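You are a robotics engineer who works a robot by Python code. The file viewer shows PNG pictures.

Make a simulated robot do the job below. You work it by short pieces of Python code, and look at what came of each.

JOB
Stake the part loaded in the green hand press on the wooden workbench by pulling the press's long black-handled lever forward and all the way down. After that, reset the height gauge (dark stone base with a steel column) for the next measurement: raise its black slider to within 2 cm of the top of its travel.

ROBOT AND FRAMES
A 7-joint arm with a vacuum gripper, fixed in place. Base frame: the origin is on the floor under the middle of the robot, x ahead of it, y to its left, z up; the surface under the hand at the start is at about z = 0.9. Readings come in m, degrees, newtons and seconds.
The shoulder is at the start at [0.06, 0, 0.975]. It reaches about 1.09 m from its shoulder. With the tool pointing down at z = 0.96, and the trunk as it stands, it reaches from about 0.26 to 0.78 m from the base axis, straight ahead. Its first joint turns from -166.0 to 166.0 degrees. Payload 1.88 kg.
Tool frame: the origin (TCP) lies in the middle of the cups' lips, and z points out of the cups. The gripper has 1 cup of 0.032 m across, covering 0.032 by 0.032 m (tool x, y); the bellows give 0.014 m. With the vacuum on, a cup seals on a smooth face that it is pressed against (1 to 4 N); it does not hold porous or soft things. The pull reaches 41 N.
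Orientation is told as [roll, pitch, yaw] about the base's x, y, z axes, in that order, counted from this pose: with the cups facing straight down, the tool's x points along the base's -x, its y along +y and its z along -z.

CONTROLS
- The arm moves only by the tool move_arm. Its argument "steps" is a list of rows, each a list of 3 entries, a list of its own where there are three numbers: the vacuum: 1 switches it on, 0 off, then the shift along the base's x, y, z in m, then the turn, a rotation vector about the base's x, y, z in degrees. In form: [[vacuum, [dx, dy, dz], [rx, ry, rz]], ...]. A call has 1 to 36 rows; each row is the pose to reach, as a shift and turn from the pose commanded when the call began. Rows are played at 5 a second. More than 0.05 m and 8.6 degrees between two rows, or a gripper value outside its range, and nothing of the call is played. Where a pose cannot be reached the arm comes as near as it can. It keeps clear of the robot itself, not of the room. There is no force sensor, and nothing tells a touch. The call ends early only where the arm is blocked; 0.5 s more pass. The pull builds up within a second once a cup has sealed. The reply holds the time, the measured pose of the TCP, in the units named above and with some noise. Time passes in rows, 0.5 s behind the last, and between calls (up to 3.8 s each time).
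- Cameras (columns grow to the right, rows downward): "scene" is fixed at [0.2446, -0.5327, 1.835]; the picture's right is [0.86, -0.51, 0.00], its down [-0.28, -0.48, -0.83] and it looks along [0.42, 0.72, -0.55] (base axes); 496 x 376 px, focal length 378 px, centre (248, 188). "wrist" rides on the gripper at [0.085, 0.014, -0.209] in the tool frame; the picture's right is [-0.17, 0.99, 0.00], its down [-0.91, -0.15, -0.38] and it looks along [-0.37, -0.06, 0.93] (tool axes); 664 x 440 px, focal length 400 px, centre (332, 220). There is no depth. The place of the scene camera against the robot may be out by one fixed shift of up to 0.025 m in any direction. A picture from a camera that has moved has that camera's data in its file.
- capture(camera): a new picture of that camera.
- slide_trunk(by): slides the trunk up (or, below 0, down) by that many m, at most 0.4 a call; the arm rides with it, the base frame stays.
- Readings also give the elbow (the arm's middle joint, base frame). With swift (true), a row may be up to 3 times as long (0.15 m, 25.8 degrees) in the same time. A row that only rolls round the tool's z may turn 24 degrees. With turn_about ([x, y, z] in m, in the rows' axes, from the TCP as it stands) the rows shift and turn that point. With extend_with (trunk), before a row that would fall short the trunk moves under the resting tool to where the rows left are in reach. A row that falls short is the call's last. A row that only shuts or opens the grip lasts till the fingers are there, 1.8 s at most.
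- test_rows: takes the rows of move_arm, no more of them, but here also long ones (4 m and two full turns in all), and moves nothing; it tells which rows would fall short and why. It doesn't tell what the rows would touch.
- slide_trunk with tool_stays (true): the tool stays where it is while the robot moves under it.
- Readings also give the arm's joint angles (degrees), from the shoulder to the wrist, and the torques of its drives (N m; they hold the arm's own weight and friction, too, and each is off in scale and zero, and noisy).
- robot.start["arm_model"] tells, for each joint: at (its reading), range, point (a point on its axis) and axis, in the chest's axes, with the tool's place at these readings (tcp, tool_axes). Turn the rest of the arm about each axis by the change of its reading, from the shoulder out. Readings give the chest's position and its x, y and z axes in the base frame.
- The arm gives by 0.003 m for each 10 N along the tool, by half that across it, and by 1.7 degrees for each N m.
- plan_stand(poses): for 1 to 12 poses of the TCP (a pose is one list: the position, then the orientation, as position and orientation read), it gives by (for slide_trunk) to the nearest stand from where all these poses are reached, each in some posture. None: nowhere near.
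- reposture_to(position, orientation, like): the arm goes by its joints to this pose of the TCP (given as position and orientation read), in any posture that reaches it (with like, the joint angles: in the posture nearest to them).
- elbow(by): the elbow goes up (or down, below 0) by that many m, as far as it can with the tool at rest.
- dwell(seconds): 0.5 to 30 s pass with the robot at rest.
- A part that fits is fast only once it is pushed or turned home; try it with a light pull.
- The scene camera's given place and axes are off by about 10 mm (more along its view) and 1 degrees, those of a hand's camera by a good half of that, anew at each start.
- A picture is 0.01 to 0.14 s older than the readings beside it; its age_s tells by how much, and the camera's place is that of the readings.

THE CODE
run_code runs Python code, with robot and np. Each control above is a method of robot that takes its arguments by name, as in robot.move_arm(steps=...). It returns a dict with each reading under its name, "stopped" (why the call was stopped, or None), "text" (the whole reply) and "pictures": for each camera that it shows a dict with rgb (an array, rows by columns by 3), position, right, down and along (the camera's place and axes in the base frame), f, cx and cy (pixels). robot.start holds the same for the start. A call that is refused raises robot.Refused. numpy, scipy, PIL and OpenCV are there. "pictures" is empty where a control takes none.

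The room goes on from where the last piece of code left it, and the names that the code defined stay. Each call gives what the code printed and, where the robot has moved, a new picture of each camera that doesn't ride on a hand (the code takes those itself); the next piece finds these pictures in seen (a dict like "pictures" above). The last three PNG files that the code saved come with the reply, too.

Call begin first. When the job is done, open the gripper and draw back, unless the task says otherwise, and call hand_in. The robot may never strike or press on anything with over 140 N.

Request:
begin()

```text
The code runs in /workdir/runs/start0.
time: 0.0
position: [0.3832, 0.0403, 1.28]
orientation: [0.0, 0.0, 0.1]
joint angles: [-6.9, 0.2, -10.5, 73.0, -71.3, 160.8, -64.4]
joint torques: [-0.21, -7.56, -7.42, -7.79, -0.03, 0.13, -0.06]
elbow: [0.0666, 0.0025, 1.3752]
trunk travel left (down, up): [-0.418, 0.172]
chest position: [-0.0003, -0.0, 0.9749]
chest axes: [[1.0, 0.0, 0.0], [0.0, 1.0, -0.0004], [0.0, 0.0004, 1.0]]
at 0 s; pictures: scene
```

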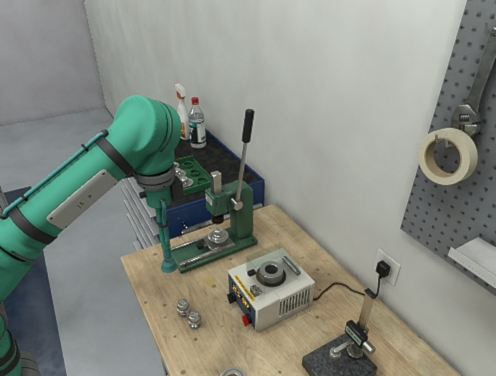

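```python
import numpy as np, json
from PIL import Image
print({k:(v if k!='pictures' else list(v.keys())) for k,v in robot.start.items()})
def save(p,name,s=1):
    im=Image.fromarray(np.asarray(p['rgb']).astype(np.uint8))
    if s!=1: im=im.resize((int(im.width*s),int(im.height*s)),Image.LANCZOS)
    im.save(name)
r=robot.capture(camera='scene'); S0=r['pictures']['scene']; save(S0,'scene0.png',2.5)
r=robot.capture(camera='wrist'); W0=r['pictures']['wrist']; save(W0,'w0.png',1.5)
print({k:v for k,v in W0.items() if k!='rgb'})
print({k:v for k,v in S0.items() if k!='rgb'})
print(r['text'])
```

```text
{'stopped': None, 'text': 'time: 0.0\nposition: [0.3832, 0.0403, 1.28]\norientation: [0.0, 0.0, 0.1]\njoint angles: [-6.9, 0.2, -10.5, 73.0, -71.3, 160.8, -64.4]\njoint torques: [-0.21, -7.56, -7.42, -7.79, -0.03, 0.13, -0.06]\nelbow: [0.0666, 0.0025, 1.3752]\ntrunk travel left (down, up): [-0.418, 0.172]\nchest position: [-0.0003, -0.0, 0.9749]\nchest axes: [[1.0, 0.0, 0.0], [0.0, 1.0, -0.0004], [0.0, 0.0004, 1.0]]', 'time': 0.0, 'position': [0.3832, 0.0403, 1.28], 'orientation': [0.0, 0.0, 0.1], 'joint angles': [-6.9, 0.2, -10.5, 73.0, -71.3, 160.8, -64.4], 'joint torques': [-0.21, -7.56, -7.42, -7.79, -0.03, 0.13, -0.06], 'elbow': [0.0666, 0.0025, 1.3752], 'trunk travel left (down, up)': [-0.418, 0.172], 'chest position': [-0.0003, -0.0, 0.9749], 'chest axes': [[1.0, 0.0, 0.0], [0.0, 1.0, -0.0004], [0.0, 0.0004, 1.0]], 'pictures': ['scene', 'wrist'], 'arm_model': {'at': [-6.93, 0.17, -10.48, 72.99, -71.3, 160.85, -64.37], 'range': [[-164.0, 164.0], [-84.0, 118.0], [-26.0, 95.0], [2.0, 147.0], [-164.0, 164.0], [-164.0, 164.0], [-172.0, 172.0]], 'point': [[0.06, -0.0003, -0.1724], [0.06, -0.0004, 0.0006], [0.0605, -0.0004, 0.1989], [0.0639, -0.0001, 0.401], [0.1538, 0.0108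, 0.4923], [0.3832, 0.0386, 0.6117], [0.3833, 0.0387, 0.5417]], 'axis': [[0.0, 0.0004, -1.0], [-0.1206, 0.9927, 0.0004], [-0.1206, 0.9927, 0.0004], [-0.1206, 0.9927, 0.0004], [0.8819, 0.107, 0.4591], [0.7814, 0.3748, -0.4989], [0.0009, 0.0014, -1.0]], 'slides': [False, False, False, False, False, False, False], 'tcp': [0.3835, 0.0391, 0.3057], 'tool_axes': [[-1.0, 0.0007, -0.0009], [0.0007, 1.0, 0.0014], [0.0009, 0.0014, -1.0]]}}
{'position': array([0.2991, 0.0531, 1.4886]), 'right': array([1.665e-01, 9.861e-01, 6.000e-04]), 'down': array([ 0.9138, -0.1546,  0.3758]), 'along': array([ 0.3707, -0.062 , -0.9267]), 'f': 399.9, 'cx': 332.0, 'cy': 220.0, 'age_s': 0.117}
{'position': array([ 0.2446, -0.5327,  1.835 ]), 'right': array([ 0.8625, -0.506 ,  0.    ]), 'down': array([-0.2806, -0.4783, -0.8322]), 'along': array([ 0.4211,  0.7178, -0.5545]), 'f': 377.7, 'cx': 248.0, 'cy': 188.0, 'age_s': 0.128}
taken
at 0 s; pictures: scene0.png, w0.png
```

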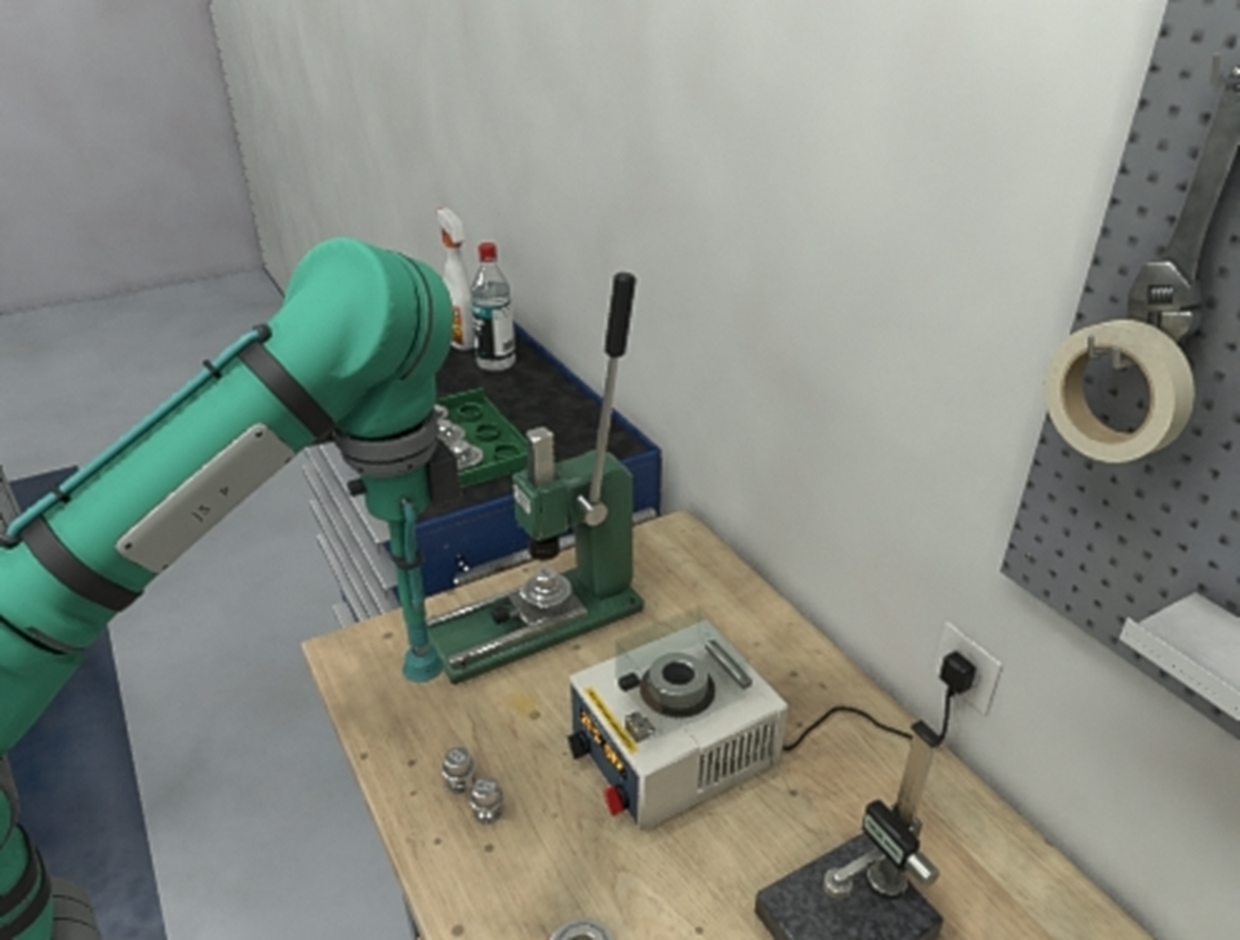

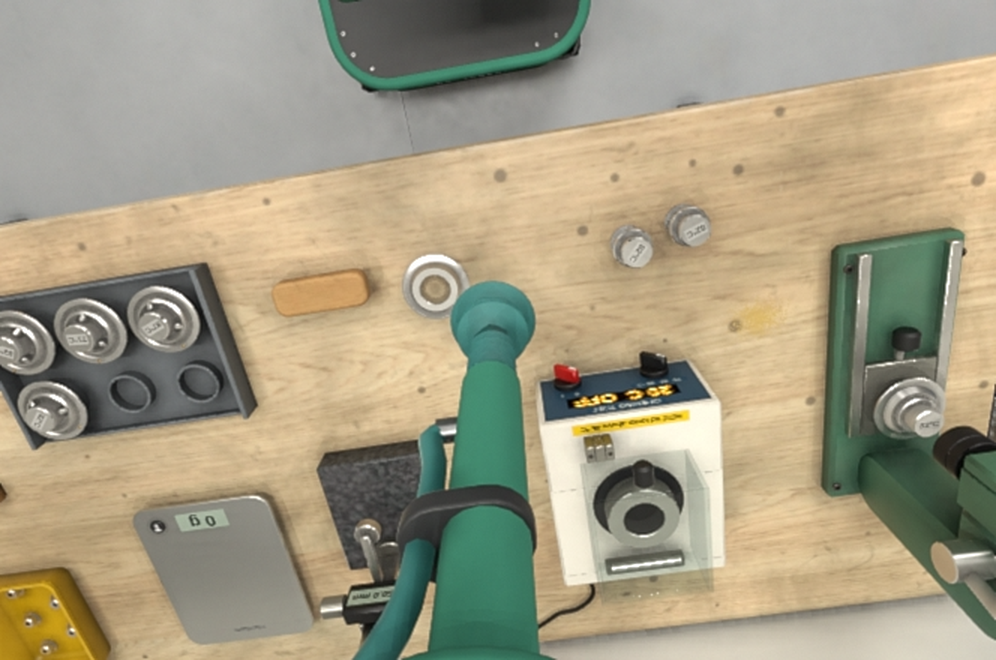

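```python
from scipy.spatial.transform import Rotation as Rot
def ray(p,u,v):
    d=np.array(p['along'])+np.array(p['right'])*(u-p['cx'])/p['f']+np.array(p['down'])*(v-p['cy'])/p['f']
    return np.array(p['position']),d/np.linalg.norm(d)
def tri(*obs):
    A=np.zeros((3,3));b=np.zeros(3);R=[]
    for p,u,v in obs:
        o,d=ray(p,u,v);M=np.eye(3)-np.outer(d,d);A+=M;b+=M@o;R.append((o,M))
    x=np.linalg.solve(A,b)
    return x.round(4),[round(float(np.linalg.norm(M@(x-o))),4) for o,M in R]
def onz(p,u,v,z):
    o,d=ray(p,u,v);return (o+d*(z-o[2])/d[2]).round(4)
def ony(p,u,v,y):
    o,d=ray(p,u,v);return (o+d*(y-o[1])/d[1]).round(4)
def proj(p,x):
    d=np.array(x)-np.array(p['position']);z=d@np.array(p['along'])
    return np.array([p['cx']+p['f']*(d@np.array(p['right']))/z,p['cy']+p['f']*(d@np.array(p['down']))/z]).round(1)
print('hub',tri((S0,595/2.5,515/2.5),(W0,945/1.5,562/1.5)))
print('part',tri((S0,545/2.5,575/2.5),(W0,928/1.5,420/1.5)))
print('red',tri((S0,614/2.5,799/2.5),(W0,566/1.5,374/1.5)))
print('gauge knob',tri((S0,930/2.5,873/2.5),(W0,324/1.5,607/1.5)))
print('press corner',tri((S0,452/2.5,678/2.5),(W0,834/1.5,248/1.5)))
print('cup', proj(S0,[0.3832,0.0403,1.28])*2.5, proj(W0,[0.3832,0.0403,1.28])*1.5)
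h,_=tri((S0,595/2.5,515/2.5),(W0,945/1.5,562/1.5))
for uv in [(622,275),(614,355),(594,500)]: print(ony(S0,uv[0]/2.5,uv[1]/2.5,h[1]+0.01))
```

```text
hub (array([0.7339, 0.3669, 1.0844]), [0.0033, 0.0033])
part (array([0.6894, 0.4405, 0.9439]), [0.0022, 0.0022])
red (array([0.595 , 0.078 , 0.9051]), [0.0004, 0.0004])
gauge knob (array([ 0.7772, -0.216 ,  1.0054]), [0.0004, 0.0004])
press corner (array([0.5074, 0.3664, 0.8903]), [0.0008, 0.0008])
cup [413.   650.75] [501.3 331.2]
[0.781  0.3769 1.4082]
[0.7696 0.3769 1.3061]
[0.7377 0.3769 1.0975]
at 0 s; pictures: none, as the robot has not moved
```

```python
R0=np.diag([-1.,1,-1])
def rpy2R(o): return Rot.from_euler('xyz',o,degrees=True).as_matrix()@R0
def R2rpy(R): return Rot.from_matrix(R@R0.T).as_euler('xyz',degrees=True)
def mkR(z,xhint):
    z=np.array(z,float);z/=np.linalg.norm(z);x=np.array(xhint,float);x-=z*(x@z);x/=np.linalg.norm(x)
    return np.column_stack([x,np.cross(z,x),z])
class St: pass
st=St(); st.p=np.array(robot.start['position']); st.R=rpy2R(robot.start['orientation']); st.vac=0; st.r=robot.start
def show(r):
    print('t',r['time'],'pos',r['position'],'ori',r['orientation'],'stop',r['stopped'],'\n  q',r['joint angles'],'tau',r['joint torques'],'elbow',r['elbow'],'chest z',r['chest position'][2])
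def sync(r):
    st.p=np.array(r['position']); st.R=rpy2R(r['orientation']); st.r=r
def mkrows(poses,vac=None):
    vac=st.vac if vac is None else vac
    return [[vac,[float(a) for a in (p-st.p)],[float(a) for a in Rot.from_matrix(R@st.R.T).as_rotvec(degrees=True)]] for p,R in poses]
def interp(p0,Ra,p1,Rb,step=0.03,astep=6):
    rv=Rot.from_matrix(Rb@Ra.T).as_rotvec()
    n=int(max(1,np.ceil(np.linalg.norm(p1-p0)/step),np.ceil(np.degrees(np.linalg.norm(rv))/astep)))
    return [(p0+(p1-p0)*k/n,Rot.from_rotvec(rv*k/n).as_matrix()@Ra) for k in range(1,n+1)]
def play(poses,quiet=False,**kw):
    for i in range(0,len(poses),36):
        ch=poses[i:i+36]
        r=robot.move_arm(steps=mkrows(ch),**kw); st.r=r
        if r['stopped']:
            print('STOPPED',r['text']); sync(r); return r
        st.p,st.R=np.array(ch[-1][0]),ch[-1][1]
    if not quiet: show(r)
    return r
def goto(p,R=None,step=0.03,astep=6,**kw):
    R=st.R if R is None else R
    return play(interp(st.p,st.R,np.array(p,float),R,step,astep),**kw)
def test(poses):
    r=robot.test_rows(steps=mkrows(poses)); print(r['text']); return r
def cap(name=None,cam='wrist',s=1.5):
    p=robot.capture(camera=cam)['pictures'][cam]
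    if name: save(p,name+'.png',s)
    return p
AM=robot.start['arm_model']
def fk(q,chestz=0.975):
    T=np.eye(4);pts=[]
    for i in range(7):
        a=np.array(AM['axis'][i]);a=a/np.linalg.norm(a);p=np.array(AM['point'][i])
        pts.append((T@np.r_[p,1])[:3]+[0,0,chestz])
        M=np.eye(4);M[:3,:3]=Rot.from_rotvec(a*np.radians(q[i]-AM['at'][i])).as_matrix();M[:3,3]=p-M[:3,:3]@p
        T=T@M
    tcp=(T@np.r_[AM['tcp'],1])[:3]+[0,0,chestz]
    return np.array(pts),tcp,T[:3,:3]@np.array(AM['tool_axes']).T
Rside=mkR([0,1,0],[0,0,1])
for p,R in [([0.55,0.2,1.3],mkR([0.3,1,-0.3],[0,0,1])),([0.55,0.2,1.3],mkR([0.3,1,-0.3],[-1,0,0])),([0.55,0.2,1.3],mkR([0.3,1,-0.3],[0,0,-1]))]:
    print(R2rpy(R)); test([(np.array(p),R)])
```

```text
[ 2.54444375e-14  7.39681071e+01 -1.06699244e+02]
would fall short: row 1 (row 1: joint 6 at its end (1 is at the shoulder); short by 0.227 m and 120.0 degrees; another posture of the arm reaches the last pose; with extend_with the robot looks for a place from which the rows are in reach)
[ 73.91601273  -4.55163871 -15.38846783]
every row is in reach
[-2.54444375e-14 -7.39681071e+01  7.33007558e+01]
every row is in reach
at 0 s; pictures: scene
```

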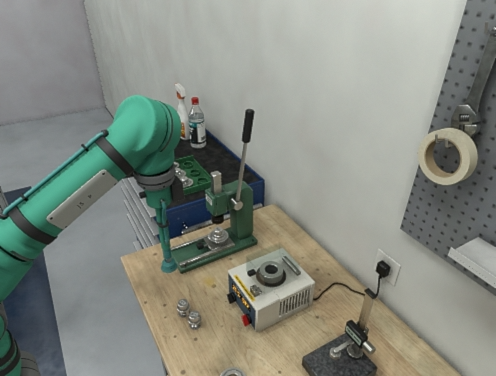

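```python
r=goto([0.55,0.15,1.28],mkR([0.2,1,-0.3],[-1,0,0]))
W1=cap('w1',s=2)
```

```text
t 3.1 pos [0.5518, 0.1483, 1.2799] ori [73.5, -2.9, -10.6] stop None 
  q [17.9, 2.2, 4.6, 88.6, 34.1, 116.3, -49.0] tau [-0.24, -12.55, -11.6, -9.62, 0.65, 0.83, -0.02] elbow [0.1253, -0.0239, 1.3623] chest z 0.9749
at 3 s; pictures: scene, w1.png
```

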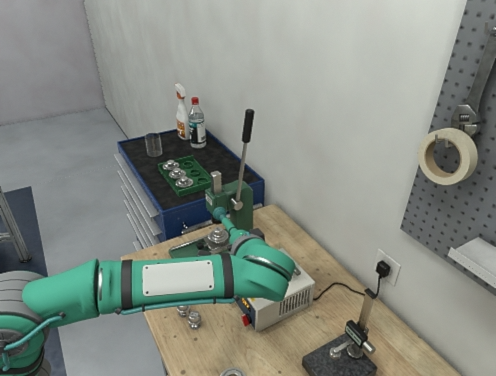

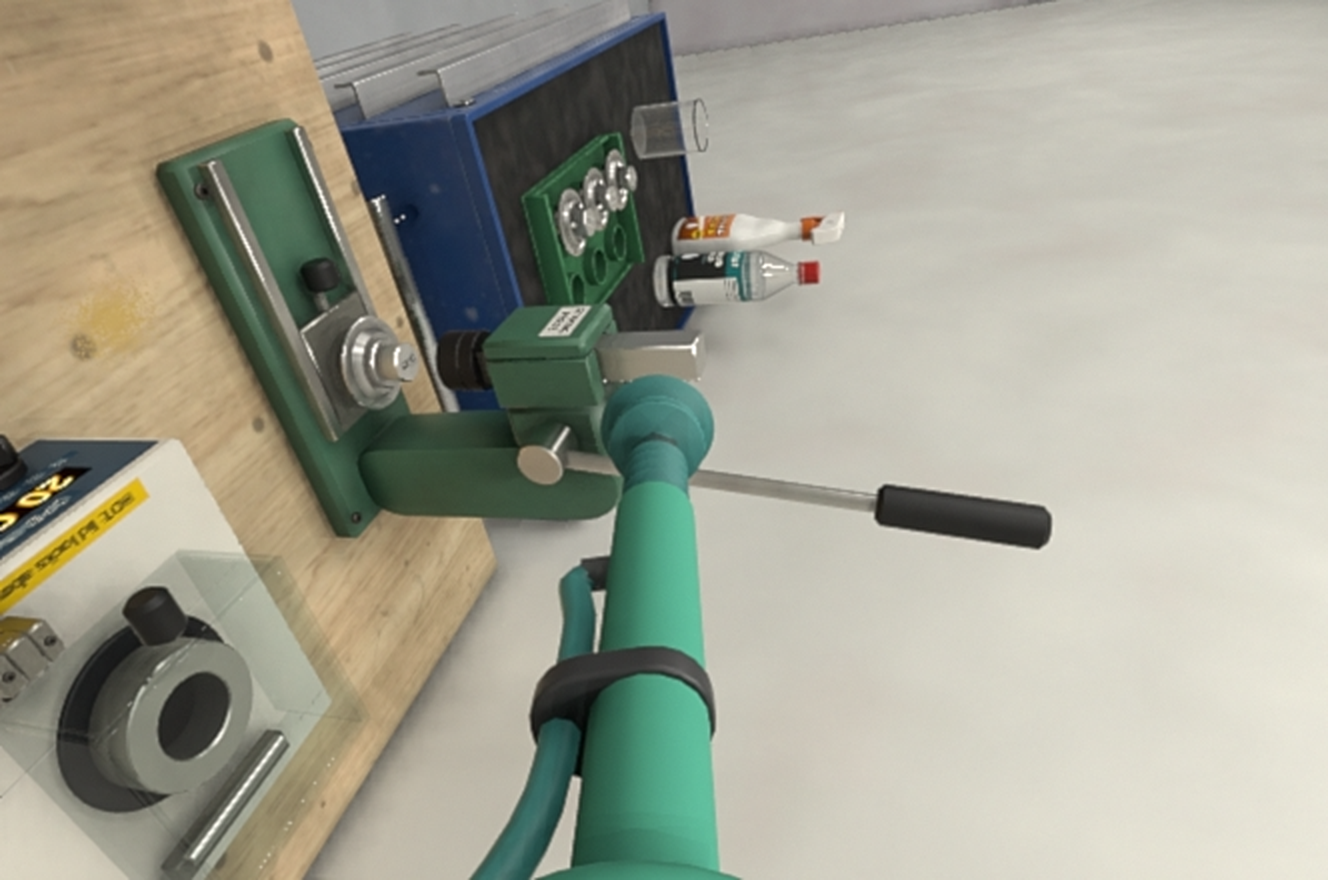

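```python
r=goto([0.70,0.20,1.25],mkR([-0.15,1,-0.15],[-1,0,0]))
W2=cap('w2',s=2)
r=goto([0.55,0.20,1.28],mkR([0.2,1,-0.3],[-1,0,0]))
R=mkR([0.8,0.4,-0.45],[0,1,0])
test([(np.array([0.55,0.3,1.3]),R)])
R=mkR([0.8,0.4,-0.45],[0,0,-1])
test([(np.array([0.55,0.3,1.3]),R)])
```

```text
t 5.7 pos [0.7002, 0.1969, 1.2478] ori [81.6, 1.4, 8.3] stop None 
  q [8.5, 47.8, -3.2, 40.5, 30.8, 137.3, -48.0] tau [-0.11, -26.13, -16.06, -9.0, 0.71, 0.76, 0.01] elbow [0.3693, -0.048, 1.2227] chest z 0.9744
t 7.5 pos [0.5488, 0.1989, 1.2802] ori [73.9, -2.8, -10.5] stop None 
  q [11.7, -0.9, 6.6, 90.2, 39.5, 107.7, -43.1] tau [-0.59, -11.49, -11.69, -9.53, 0.7, 0.69, -0.07] elbow [0.1127, -0.0084, 1.364] chest z 0.9745
every row is in reach
every row is in reach
at 8 s; pictures: scene, w2.png
```

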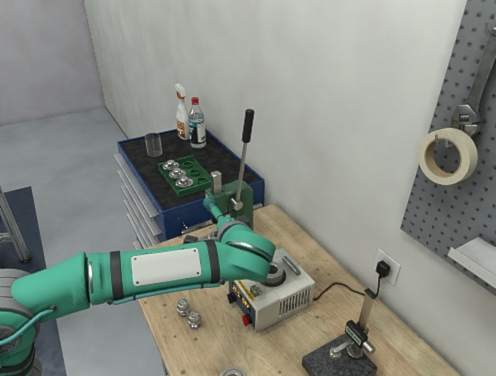

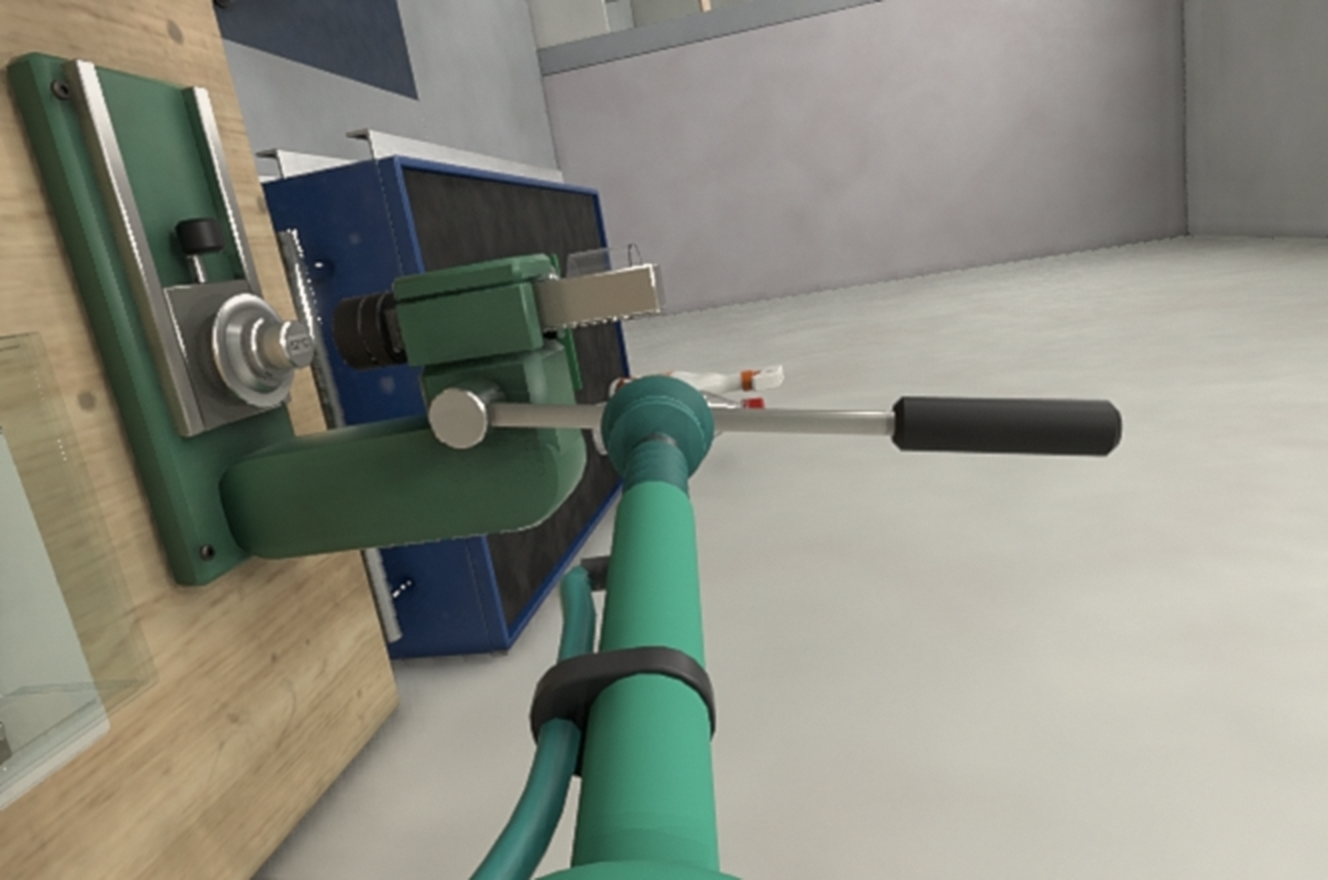

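```python
r=goto([0.55,0.30,1.30],mkR([0.85,0.2,-0.4],[0,1,0]))
W3=cap('w3',s=2)
print('hub',tri((W1,540/2,465/2),(W2,456/2,418/2),(W0,945/1.5,562/1.5)))
print('h bot',tri((W1,878/2,505/2),(W2,895/2,423/2)))
print('h top',tri((W1,1049/2,527/2),(W2,1119/2,427/2)))
print('screw front',tri((W1,201/2,190/2),(W2,61/2,89/2),(W0,848/1.5,268/1.5)))
print('screw back',tri((W1,355/2,518/2),(W2,207/2,552/2),(W0,836/1.5,486/1.5)))
print('part top',tri((W1,405/2,362/2),(W2,301/2,344/2),(W0,928/1.5,420/1.5)))
```

```text
t 10.9 pos [0.5495, 0.3015, 1.3] ori [65.6, 5.1, -79.2] stop None 
  q [-47.4, -14.5, 0.7, 100.9, -61.9, 50.2, 138.0] tau [0.4, -6.52, -8.78, -9.79, -0.49, -0.47, -0.02] elbow [0.0222, -0.0424, 1.3687] chest z 0.9745
hub (array([0.7098, 0.3508, 1.1118]), [0.0022, 0.0011, 0.0015])
h bot (array([0.7453, 0.3668, 1.3244]), [0.0015, 0.0015])
h top (array([0.7607, 0.37  , 1.4222]), [0.0008, 0.0008])
screw front (array([0.5162, 0.3613, 0.9347]), [0.0022, 0.0026, 0.0044])
screw back (array([0.7673, 0.3566, 0.9385]), [0.0015, 0.0017, 0.0023])
part top (array([0.6629, 0.4133, 0.9906]), [0.0011, 0.0034, 0.0044])
at 11 s; pictures: scene, w3.png
```

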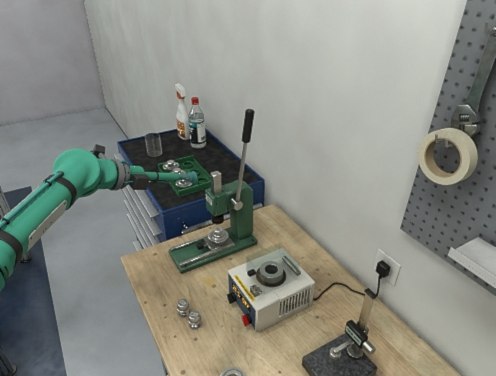

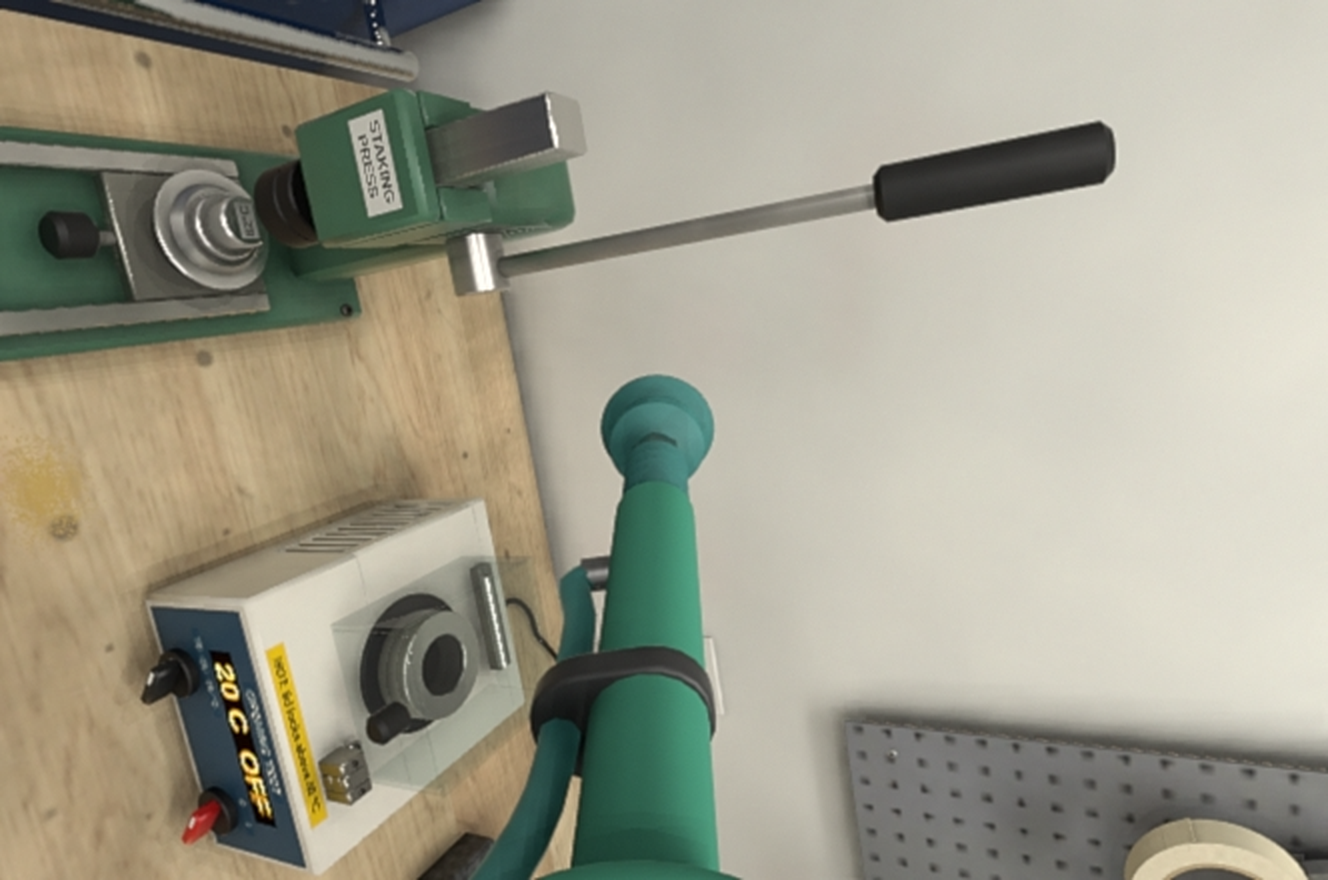

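```python
from scipy.optimize import least_squares
def corr(p,c):
    B=np.column_stack([p['right'],p['down'],p['along']])
    B2=B@Rot.from_rotvec(c[3:6]).as_matrix()
    q=dict(p);q['position']=np.array(p['position'])+B@c[:3];q['right'],q['down'],q['along']=B2.T
    return q
def projx(p,x):
    d=np.array(x)-np.array(p['position']);z=d@np.array(p['along'])
    return np.array([p['cx']+p['f']*(d@np.array(p['right']))/z,p['cy']+p['f']*(d@np.array(p['down']))/z])
CAM={'S0':(S0,2.5),'W0':(W0,1.5),'W1':(W1,2),'W2':(W2,2),'W3':(W3,2)}
OBS={'hub':{'W0':(945,562),'W1':(540,465),'W2':(456,418),'W3':(478,292),'S0':(595,515)},
'hbot':{'W1':(878,505),'W2':(895,423),'W3':(878,195),'S0':(614,353)},
'htop':{'W1':(1049,527),'W2':(1119,427),'W3':(1110,152),'S0':(624,276)},
'sback':{'W0':(836,486),'W1':(355,518),'W2':(207,552),'W3':(346,310)},
'sfront':{'W0':(848,268),'W1':(201,190),'W2':(61,89)},
'k1':{'W0':(735,326),'W1':(82,346),'W3':(64,527),'S0':(533,715)},
'k2':{'W0':(809,401),'W1':(259,425),'W2':(86,400),'W3':(204,358)},
'k3':{'W0':(978,179),'W1':(265,50),'W2':(175,32),'S0':(385,634)},
'part':{'W0':(928,420),'W1':(405,362),'W2':(301,344),'W3':(248,220)},
'red':{'W0':(566,374),'W3':(199,822),'S0':(614,799)},
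'cap':{'W1':(815,272),'S0':(487,246)},
}
def BA():
    names=list(OBS)
    x0=np.concatenate([np.zeros(12)]+[tri(*[(CAM[c][0],u/CAM[c][1],v/CAM[c][1]) for c,(u,v) in OBS[n].items()])[0] for n in names])
    def res(x):
        out=[x[:3]/0.004,x[3:6]/0.008,x[6:9]/0.015,x[9:12]/0.015]
        cc={k:corr(p,x[6:12] if k[0]=='S' else x[:6]) for k,(p,s) in CAM.items()}
        for i,n in enumerate(names):
            for c,(u,v) in OBS[n].items():
                out.append((projx(cc[c],x[12+3*i:15+3*i])-np.array([u,v])/CAM[c][1])/1.0)
        out.append((projx(cc['S0'],[0.3832,0.0403,1.28])-np.array([422,668])/2.5)/1.5)
        out.append((projx(cc['W0'],[0.3832,0.0403,1.28])-np.array([493.5,321])/1.5)/1.5)
        return np.concatenate(out)
    s=least_squares(res,x0,loss='soft_l1')
    print('rms',np.sqrt(np.mean(s.fun**2)),'wrist',s.x[:6].round(4),'scene',s.x[6:12].round(4))
    P={n:s.x[12+3*i:15+3*i] for i,n in enumerate(names)}
    for n in names: print(n,P[n].round(4))
    return s.x[:6],s.x[6:12],P
cW,cS,P=BA()
d=P['htop']-P['hbot'];print(d,np.degrees(np.arctan2(d[0],d[2])))
d=P['htop']-P['hub'];print(d,np.degrees(np.arctan2(d[0],d[2])))
d=P['sback']-P['sfront'];print(d,np.degrees(np.arctan2(d[1],d[0])))
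```

```text
rms 0.7172097273044236 wrist [ 0.0033  0.0053 -0.0049  0.0012 -0.0005 -0.0041] scene [-0.0131 -0.0092  0.0113  0.0031  0.0028 -0.0068]
hub [0.7176 0.3572 1.1095]
hbot [0.7508 0.3675 1.3289]
htop [0.7641 0.3667 1.4259]
sback [0.7791 0.3655 0.9297]
sfront [0.5202 0.3655 0.93  ]
k1 [0.5758 0.2658 0.9016]
k2 [0.6792 0.3455 0.9039]
k3 [0.4589 0.4982 0.9041]
part [0.6704 0.4187 0.9884]
red [0.5855 0.0798 0.9334]
cap [0.8939 1.0914 1.2051]
[ 0.01326284 -0.00084611  0.09707753] 7.779646599916729
[0.04649488 0.00948195 0.31646054] 8.358188433970128
[ 2.58970915e-01  2.98633087e-05 -3.19572123e-04] 0.00660707996777678
at 11 s; pictures: none, as the robot has not moved
```

```python
W3c=corr(W3,cW); Rt=rpy2R(st.r['orientation']); pt=np.array(st.r['position'])
for dz in [0,0.01,0.02,0.03,0.04,0.05,0.06,0.07,0.08,0.1,0.12,0.14,0.16]:
    x=pt-Rt[:,2]*dz; dep=(x-W3c['position'])@W3c['along']
    print(dz,(projx(W3c,x)*2).round(), 'mm/px',round(dep/800*1000,3))
print('wall', onz(corr(W2,cW),397/2,690/2,0.902), onz(corr(W1,cW),495/2,565/2,0.902), onz(corr(W0,cW),700/1.5,620/1.5,0.902))
HUB=np.array([0.7176,0.367,1.1095])
def lev(th,r=0.28,off=0.023,dy=0.055,tilt=0):
    t=np.radians(th);u=np.array([-np.sin(t),0,np.cos(t)]);tt=np.array([-np.cos(t),0,-np.sin(t)])
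    z=np.array([0,1.,0])
    R=mkR(z,tt)
    return HUB+r*u-off*tt+R[:,2]*dy,R
p,R=lev(-8.3,off=0.05)
poses=[(np.array([0.55,0.2,1.33]),R),(np.array([p[0],0.25,p[2]]),R),(p,R)]+[lev(t) for t in range(-8,125,8)]
test(poses)
```

```text
0 [652. 422.] mm/px 0.289
0.01 [652. 435.] mm/px 0.277
0.02 [651. 449.] mm/px 0.265
0.03 [650. 464.] mm/px 0.254
0.04 [649. 481.] mm/px 0.242
0.05 [649. 499.] mm/px 0.231
0.06 [648. 519.] mm/px 0.219
0.07 [647. 541.] mm/px 0.207
0.08 [645. 567.] mm/px 0.196
0.1 [643. 627.] mm/px 0.173
0.12 [639. 706.] mm/px 0.149
0.14 [634. 814.] mm/px 0.126
0.16 [626. 971.] mm/px 0.103
wall [0.9808 0.5464 0.902 ] [0.9968 0.5439 0.902 ] [0.9914 0.2125 0.902 ]
would fall short: row 2, 3, 4, 5, 19, 20 (row 2: the arm is stretched; short by 0.073 m and 0.0 degrees; another posture of the arm reaches the last pose; with extend_with the robot looks for a place from which the rows are in reach)
at 11 s; pictures: scene
```

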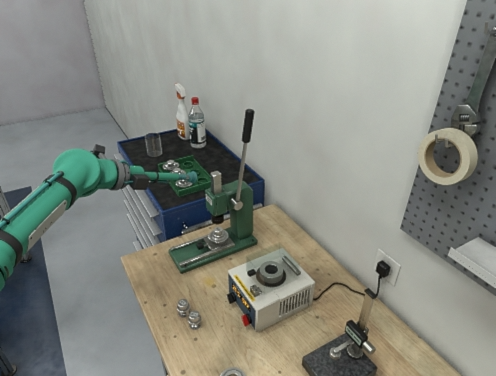

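```python
r=goto([0.55,0.2,1.28],mkR([0.2,1,0],[-1,0,0]))
r=robot.slide_trunk(by=0.13); show(r); st.p=st.p+[0,0,0.13]; st.r=r
def lev(th,r=0.28,off=0.021,dy=0.07,a=None,b=0):
    t=np.radians(th);u=np.array([-np.sin(t),0,np.cos(t)]);tt=np.array([-np.cos(t),0,-np.sin(t)])
    if a is None: a=np.interp(th,[-8,30],[14,0])
    z=np.array([0,1.,0])-np.tan(np.radians(a))*tt+np.tan(np.radians(b))*u
    R=mkR(z,tt)
    return HUB+r*u-off*R[:,0]+R[:,2]*dy,R
p,R=lev(-8.3,off=0.045)
poses=[(p-R[:,2]*0.13,R),(p,R)]+[lev(t) for t in range(-8,135,8)]
test(poses)
```

```text
t 15.3 pos [0.5514, 0.1983, 1.2791] ori [90.0, 0.1, -11.5] stop None 
  q [13.2, -6.3, 19.9, 92.7, 53.1, 111.8, -52.7] tau [-0.31, -11.44, -12.73, -9.35, 0.86, 0.69, 0.0] elbow [0.121, -0.0125, 1.349] chest z 0.9685
t 17.5 pos [0.5517, 0.1972, 1.4087] ori [90.0, 0.1, -11.5] stop None 
  q [13.3, -6.1, 19.6, 92.9, 53.1, 111.8, -52.8] tau [-0.28, -11.95, -12.83, -9.48, 0.75, 0.76, -0.01] elbow [0.1241, -0.0133, 1.4807] chest z 1.0979
would fall short: row 17, 18, 19, 20 (row 17: joint 3, 7 at its end (1 is at the shoulder); short by 0.017 m and 4.0 degrees; another posture of the arm reaches the last pose; with extend_with the robot looks for a place from which the rows are in reach)
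at 17 s; pictures: scene
```

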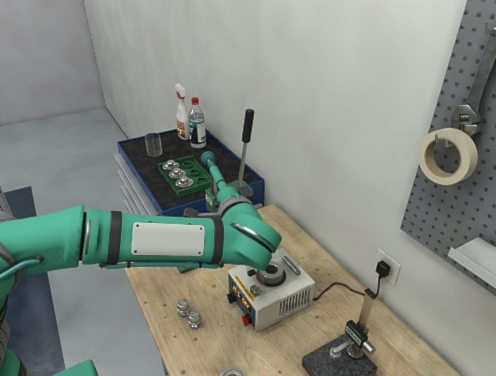

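```python
def roll(deg,n=None):
    n=n or int(np.ceil(abs(deg)/15))
    return play([(st.p.copy(),st.R@Rot.from_rotvec([0,0,np.radians(deg*k/n)]).as_matrix()) for k in range(1,n+1)])
r=roll(180)
def lev(th,r=0.28,off=0.021,dy=0.065,a=None,b=0):
    t=np.radians(th);u=np.array([-np.sin(t),0,np.cos(t)]);tt=np.array([-np.cos(t),0,-np.sin(t)])
    if a is None: a=np.interp(th,[-8,30],[14,0])
    z=np.array([0,1.,0])-np.tan(np.radians(a))*tt+np.tan(np.radians(b))*u
    R=mkR(z,-tt)
    return HUB+r*u+off*R[:,0]+R[:,2]*dy,R
p,R=lev(-8.3,off=0.045)
print(p,R2rpy(R))
poses=[(p-R[:,2]*0.13,R),(p,R)]+[lev(t) for t in range(-8,135,8)]
test(poses)
W4=cap('w4',s=1.5)
```

```text
t 20.2 pos [0.552, 0.1972, 1.4087] ori [-90.2, -0.3, 168.5] stop None 
  q [13.3, -0.3, 8.4, 99.7, 53.1, 112.0, 125.8] tau [-0.16, -12.35, -11.68, -9.46, 0.77, 0.68, -0.11] elbow [0.1227, -0.0149, 1.4875] chest z 1.098
[0.81678592 0.41918274 1.37799416] [-87.9787226   -8.05179299 165.85772576]
every row is in reach
at 20 s; pictures: scene, w4.png
```

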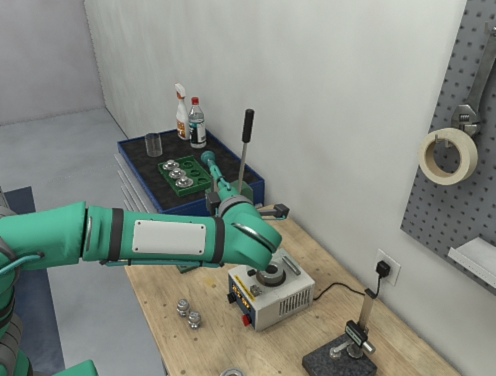

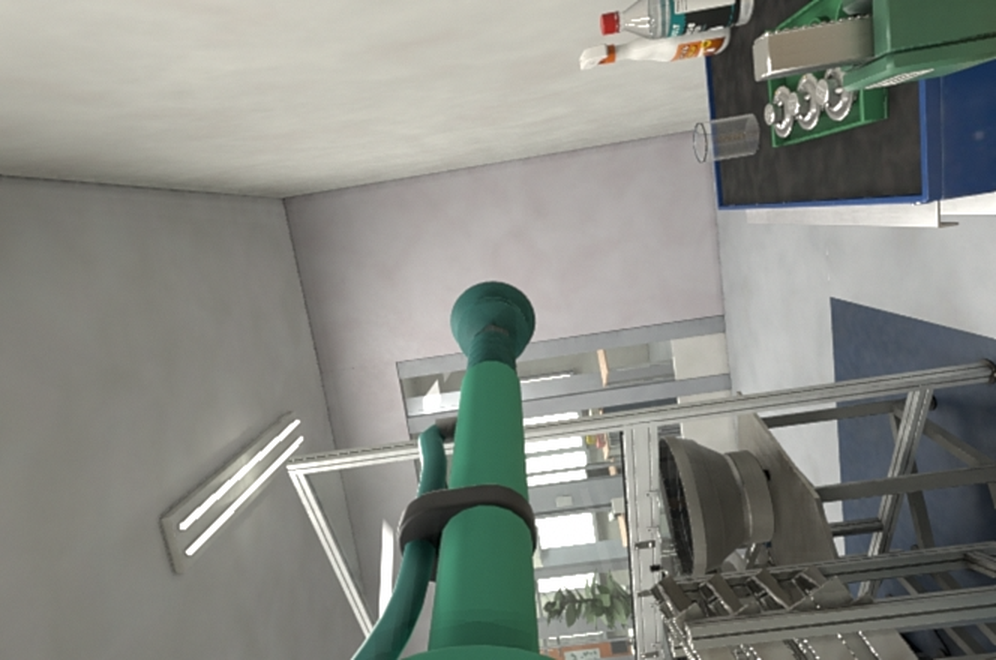

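```python
p,R=lev(-8.3,off=0.048)
r=goto(p-R[:,2]*0.12,R)
W5=cap('w5',s=1.5)
W5c=corr(W5,cW)
print(projx(W5c,P['htop'])*1.5,projx(W5c,P['hbot'])*1.5)
```

```text
t 23.2 pos [0.7919, 0.2991, 1.3814] ori [-88.0, -8.2, 165.9] stop None 
  q [-0.2, 37.3, 0.0, 57.9, 62.4, 90.4, 156.5] tau [0.36, -25.15, -16.28, -9.43, 0.68, 0.6, -0.04] elbow [0.3314, 0.0015, 1.3881] chest z 1.0976
[428.15422019 378.12218443] [620.43982746 347.13300127]
at 23 s; pictures: scene, w5.png
```

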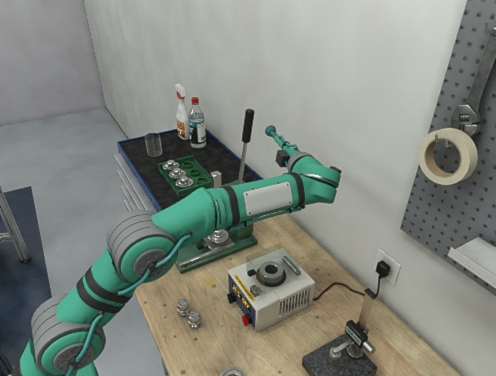

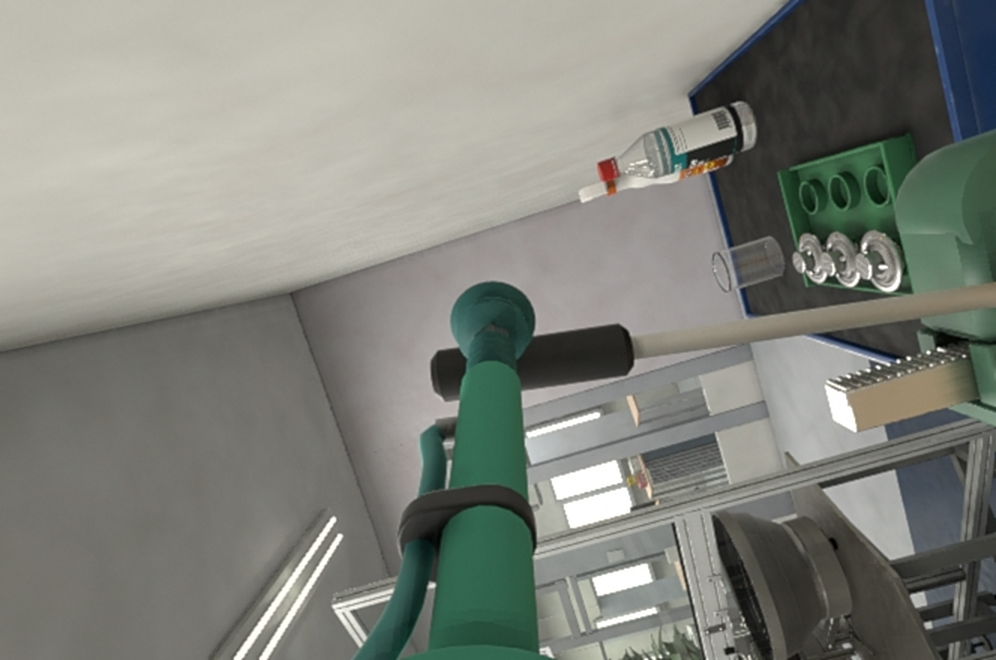

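```python
r=goto(p,R,step=0.02)
W6=cap('w6',s=1.2)
r=goto(*lev(-8.3,off=0.025),step=0.008)
r=play([lev(t) for t in np.arange(-8,17,2.0)])
W7=cap('w7',s=1.2)
S=cap('s',cam='scene',s=2)
```

```text
t 24.9 pos [0.8191, 0.4148, 1.3774] ori [-87.8, -8.2, 165.9] stop None 
  q [-9.7, 47.4, -3.3, 45.4, 65.2, 78.6, 167.4] tau [-0.62, -27.31, -16.34, -9.57, 0.75, 0.3, -0.08] elbow [0.3666, 0.0559, 1.3454] chest z 1.0976
t 25.9 pos [0.7985, 0.4214, 1.3797] ori [-87.9, -8.2, 165.8] stop None 
  q [-10.6, 41.7, -1.2, 52.3, 67.3, 77.2, 164.2] tau [-0.64, -25.67, -16.67, -9.89, 0.67, 0.5, -0.01] elbow [0.3458, 0.0511, 1.3705] chest z 1.0976
t 28.9 pos [0.6675, 0.4272, 1.3862] ori [-91.6, 15.7, 174.8] stop None 
  q [-11.9, 22.9, 7.6, 73.4, 69.8, 88.3, 123.5] tau [-1.25, -21.32, -15.81, -9.85, 0.63, 1.08, -0.05] elbow [0.2665, 0.0432, 1.4316] chest z 1.0976
at 29 s; pictures: scene, w6.png, w7.png, s.png
```

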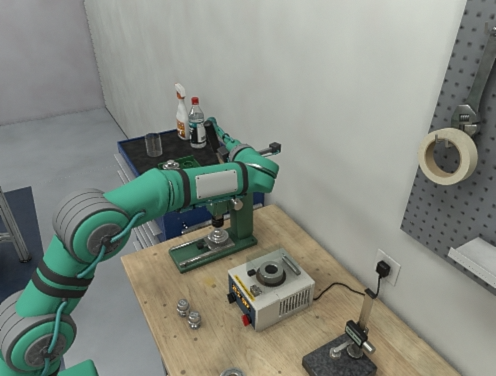

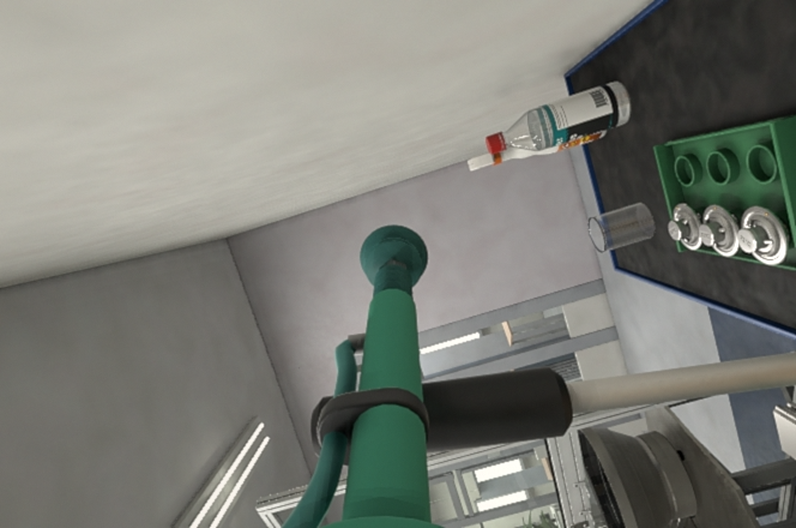

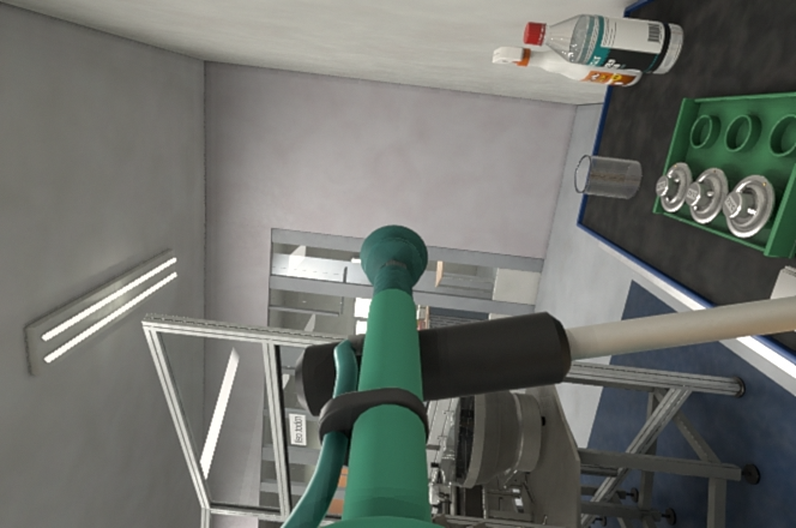

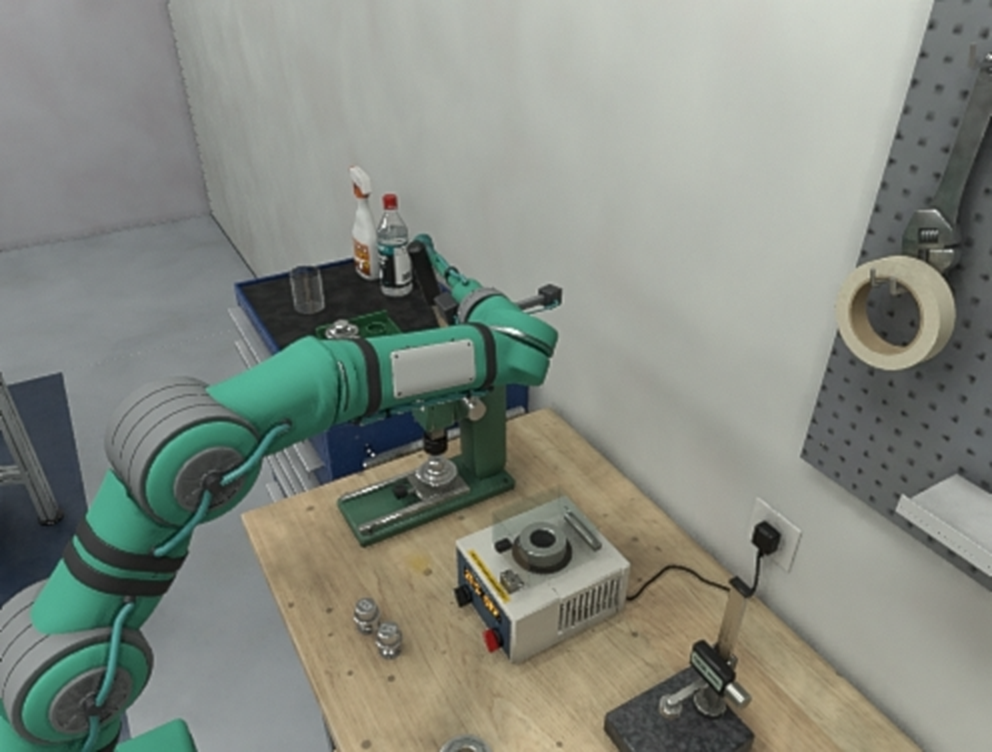

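```python
def axes_at(q):
    T=np.eye(3);ax=[]
    for i in range(7):
        a=np.array(AM['axis'][i]);a=a/np.linalg.norm(a);ax.append(T@a)
        T=T@Rot.from_rotvec(a*np.radians(q[i]-AM['at'][i])).as_matrix()
    return np.array(ax)
def jt(r,F,back=0.065):
    q=r['joint angles'];pts,tcp,Rr=fk(q,r['chest position'][2]);ax=axes_at(q);c=tcp-Rr[:,2]*back
    return np.array([np.cross(c-pts[i],F)@ax[i] for i in range(7)])
LOG=[]
def rep(th):
    r=st.r;t=np.radians(th);tt=np.array([-np.cos(t),0,-np.sin(t)])
    e=np.array(r['position'])-st.p
    LOG.append((th,r))
    print(f'th {th} lag {-(e@tt)*1000:.1f}mm err',(e*1000).round(1),'tau',r['joint torques'],'per10N',jt(r,tt*10).round(1),'q',r['joint angles'],'cz',r['chest position'][2])
th=16
for t1 in [28,40,50,60]:
    r=play([lev(t) for t in np.arange(th+2,t1+0.1,2.0)],quiet=True); th=t1; rep(th)
    if r['stopped']: break
W8=cap('w8',s=1.2)
S=cap('s',cam='scene',s=2)
```

```text
th 28 lag 1.1mm err [ 1.8 -1.7 -1. ] tau [-1.42, -18.48, -14.44, -9.26, 0.34, 0.93, -0.01] per10N [-3.2  0.6  1.9  2.7 -1.7  0.6  0. ] q [-12.8, 16.0, 11.1, 81.0, 67.0, 92.5, 105.8] cz 1.0976
th 40 lag 2.0mm err [ 1.9 -0.7  0.9] tau [-0.77, -15.42, -13.43, -8.71, 0.11, 0.67, -0.04] per10N [-2.8  1.9  3.1  3.6 -2.1 -0.1  0. ] q [-14.1, 8.4, 15.5, 90.3, 68.3, 92.3, 87.9] cz 1.0988
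th 50 lag 0.3mm err [-0.8 -3.2  1. ] tau [-1.16, -14.5, -12.55, -7.89, 0.12, 0.42, -0.05] per10N [-2.3  2.8  4.   4.1 -2.3 -0.7  0. ] q [-15.0, 2.8, 19.6, 97.6, 70.0, 92.1, 71.9] cz 1.0988
th 60 lag -0.1mm err [-0.1 -1.8 -0.1] tau [-1.4, -12.98, -12.08, -7.63, -0.13, 0.64, 0.0] per10N [-1.8  3.6  4.6  4.4 -2.3 -1.2  0. ] q [-16.2, -0.5, 23.8, 103.6, 72.6, 91.7, 54.8] cz 1.1028
at 35 s; pictures: scene, w8.png, s.png
```

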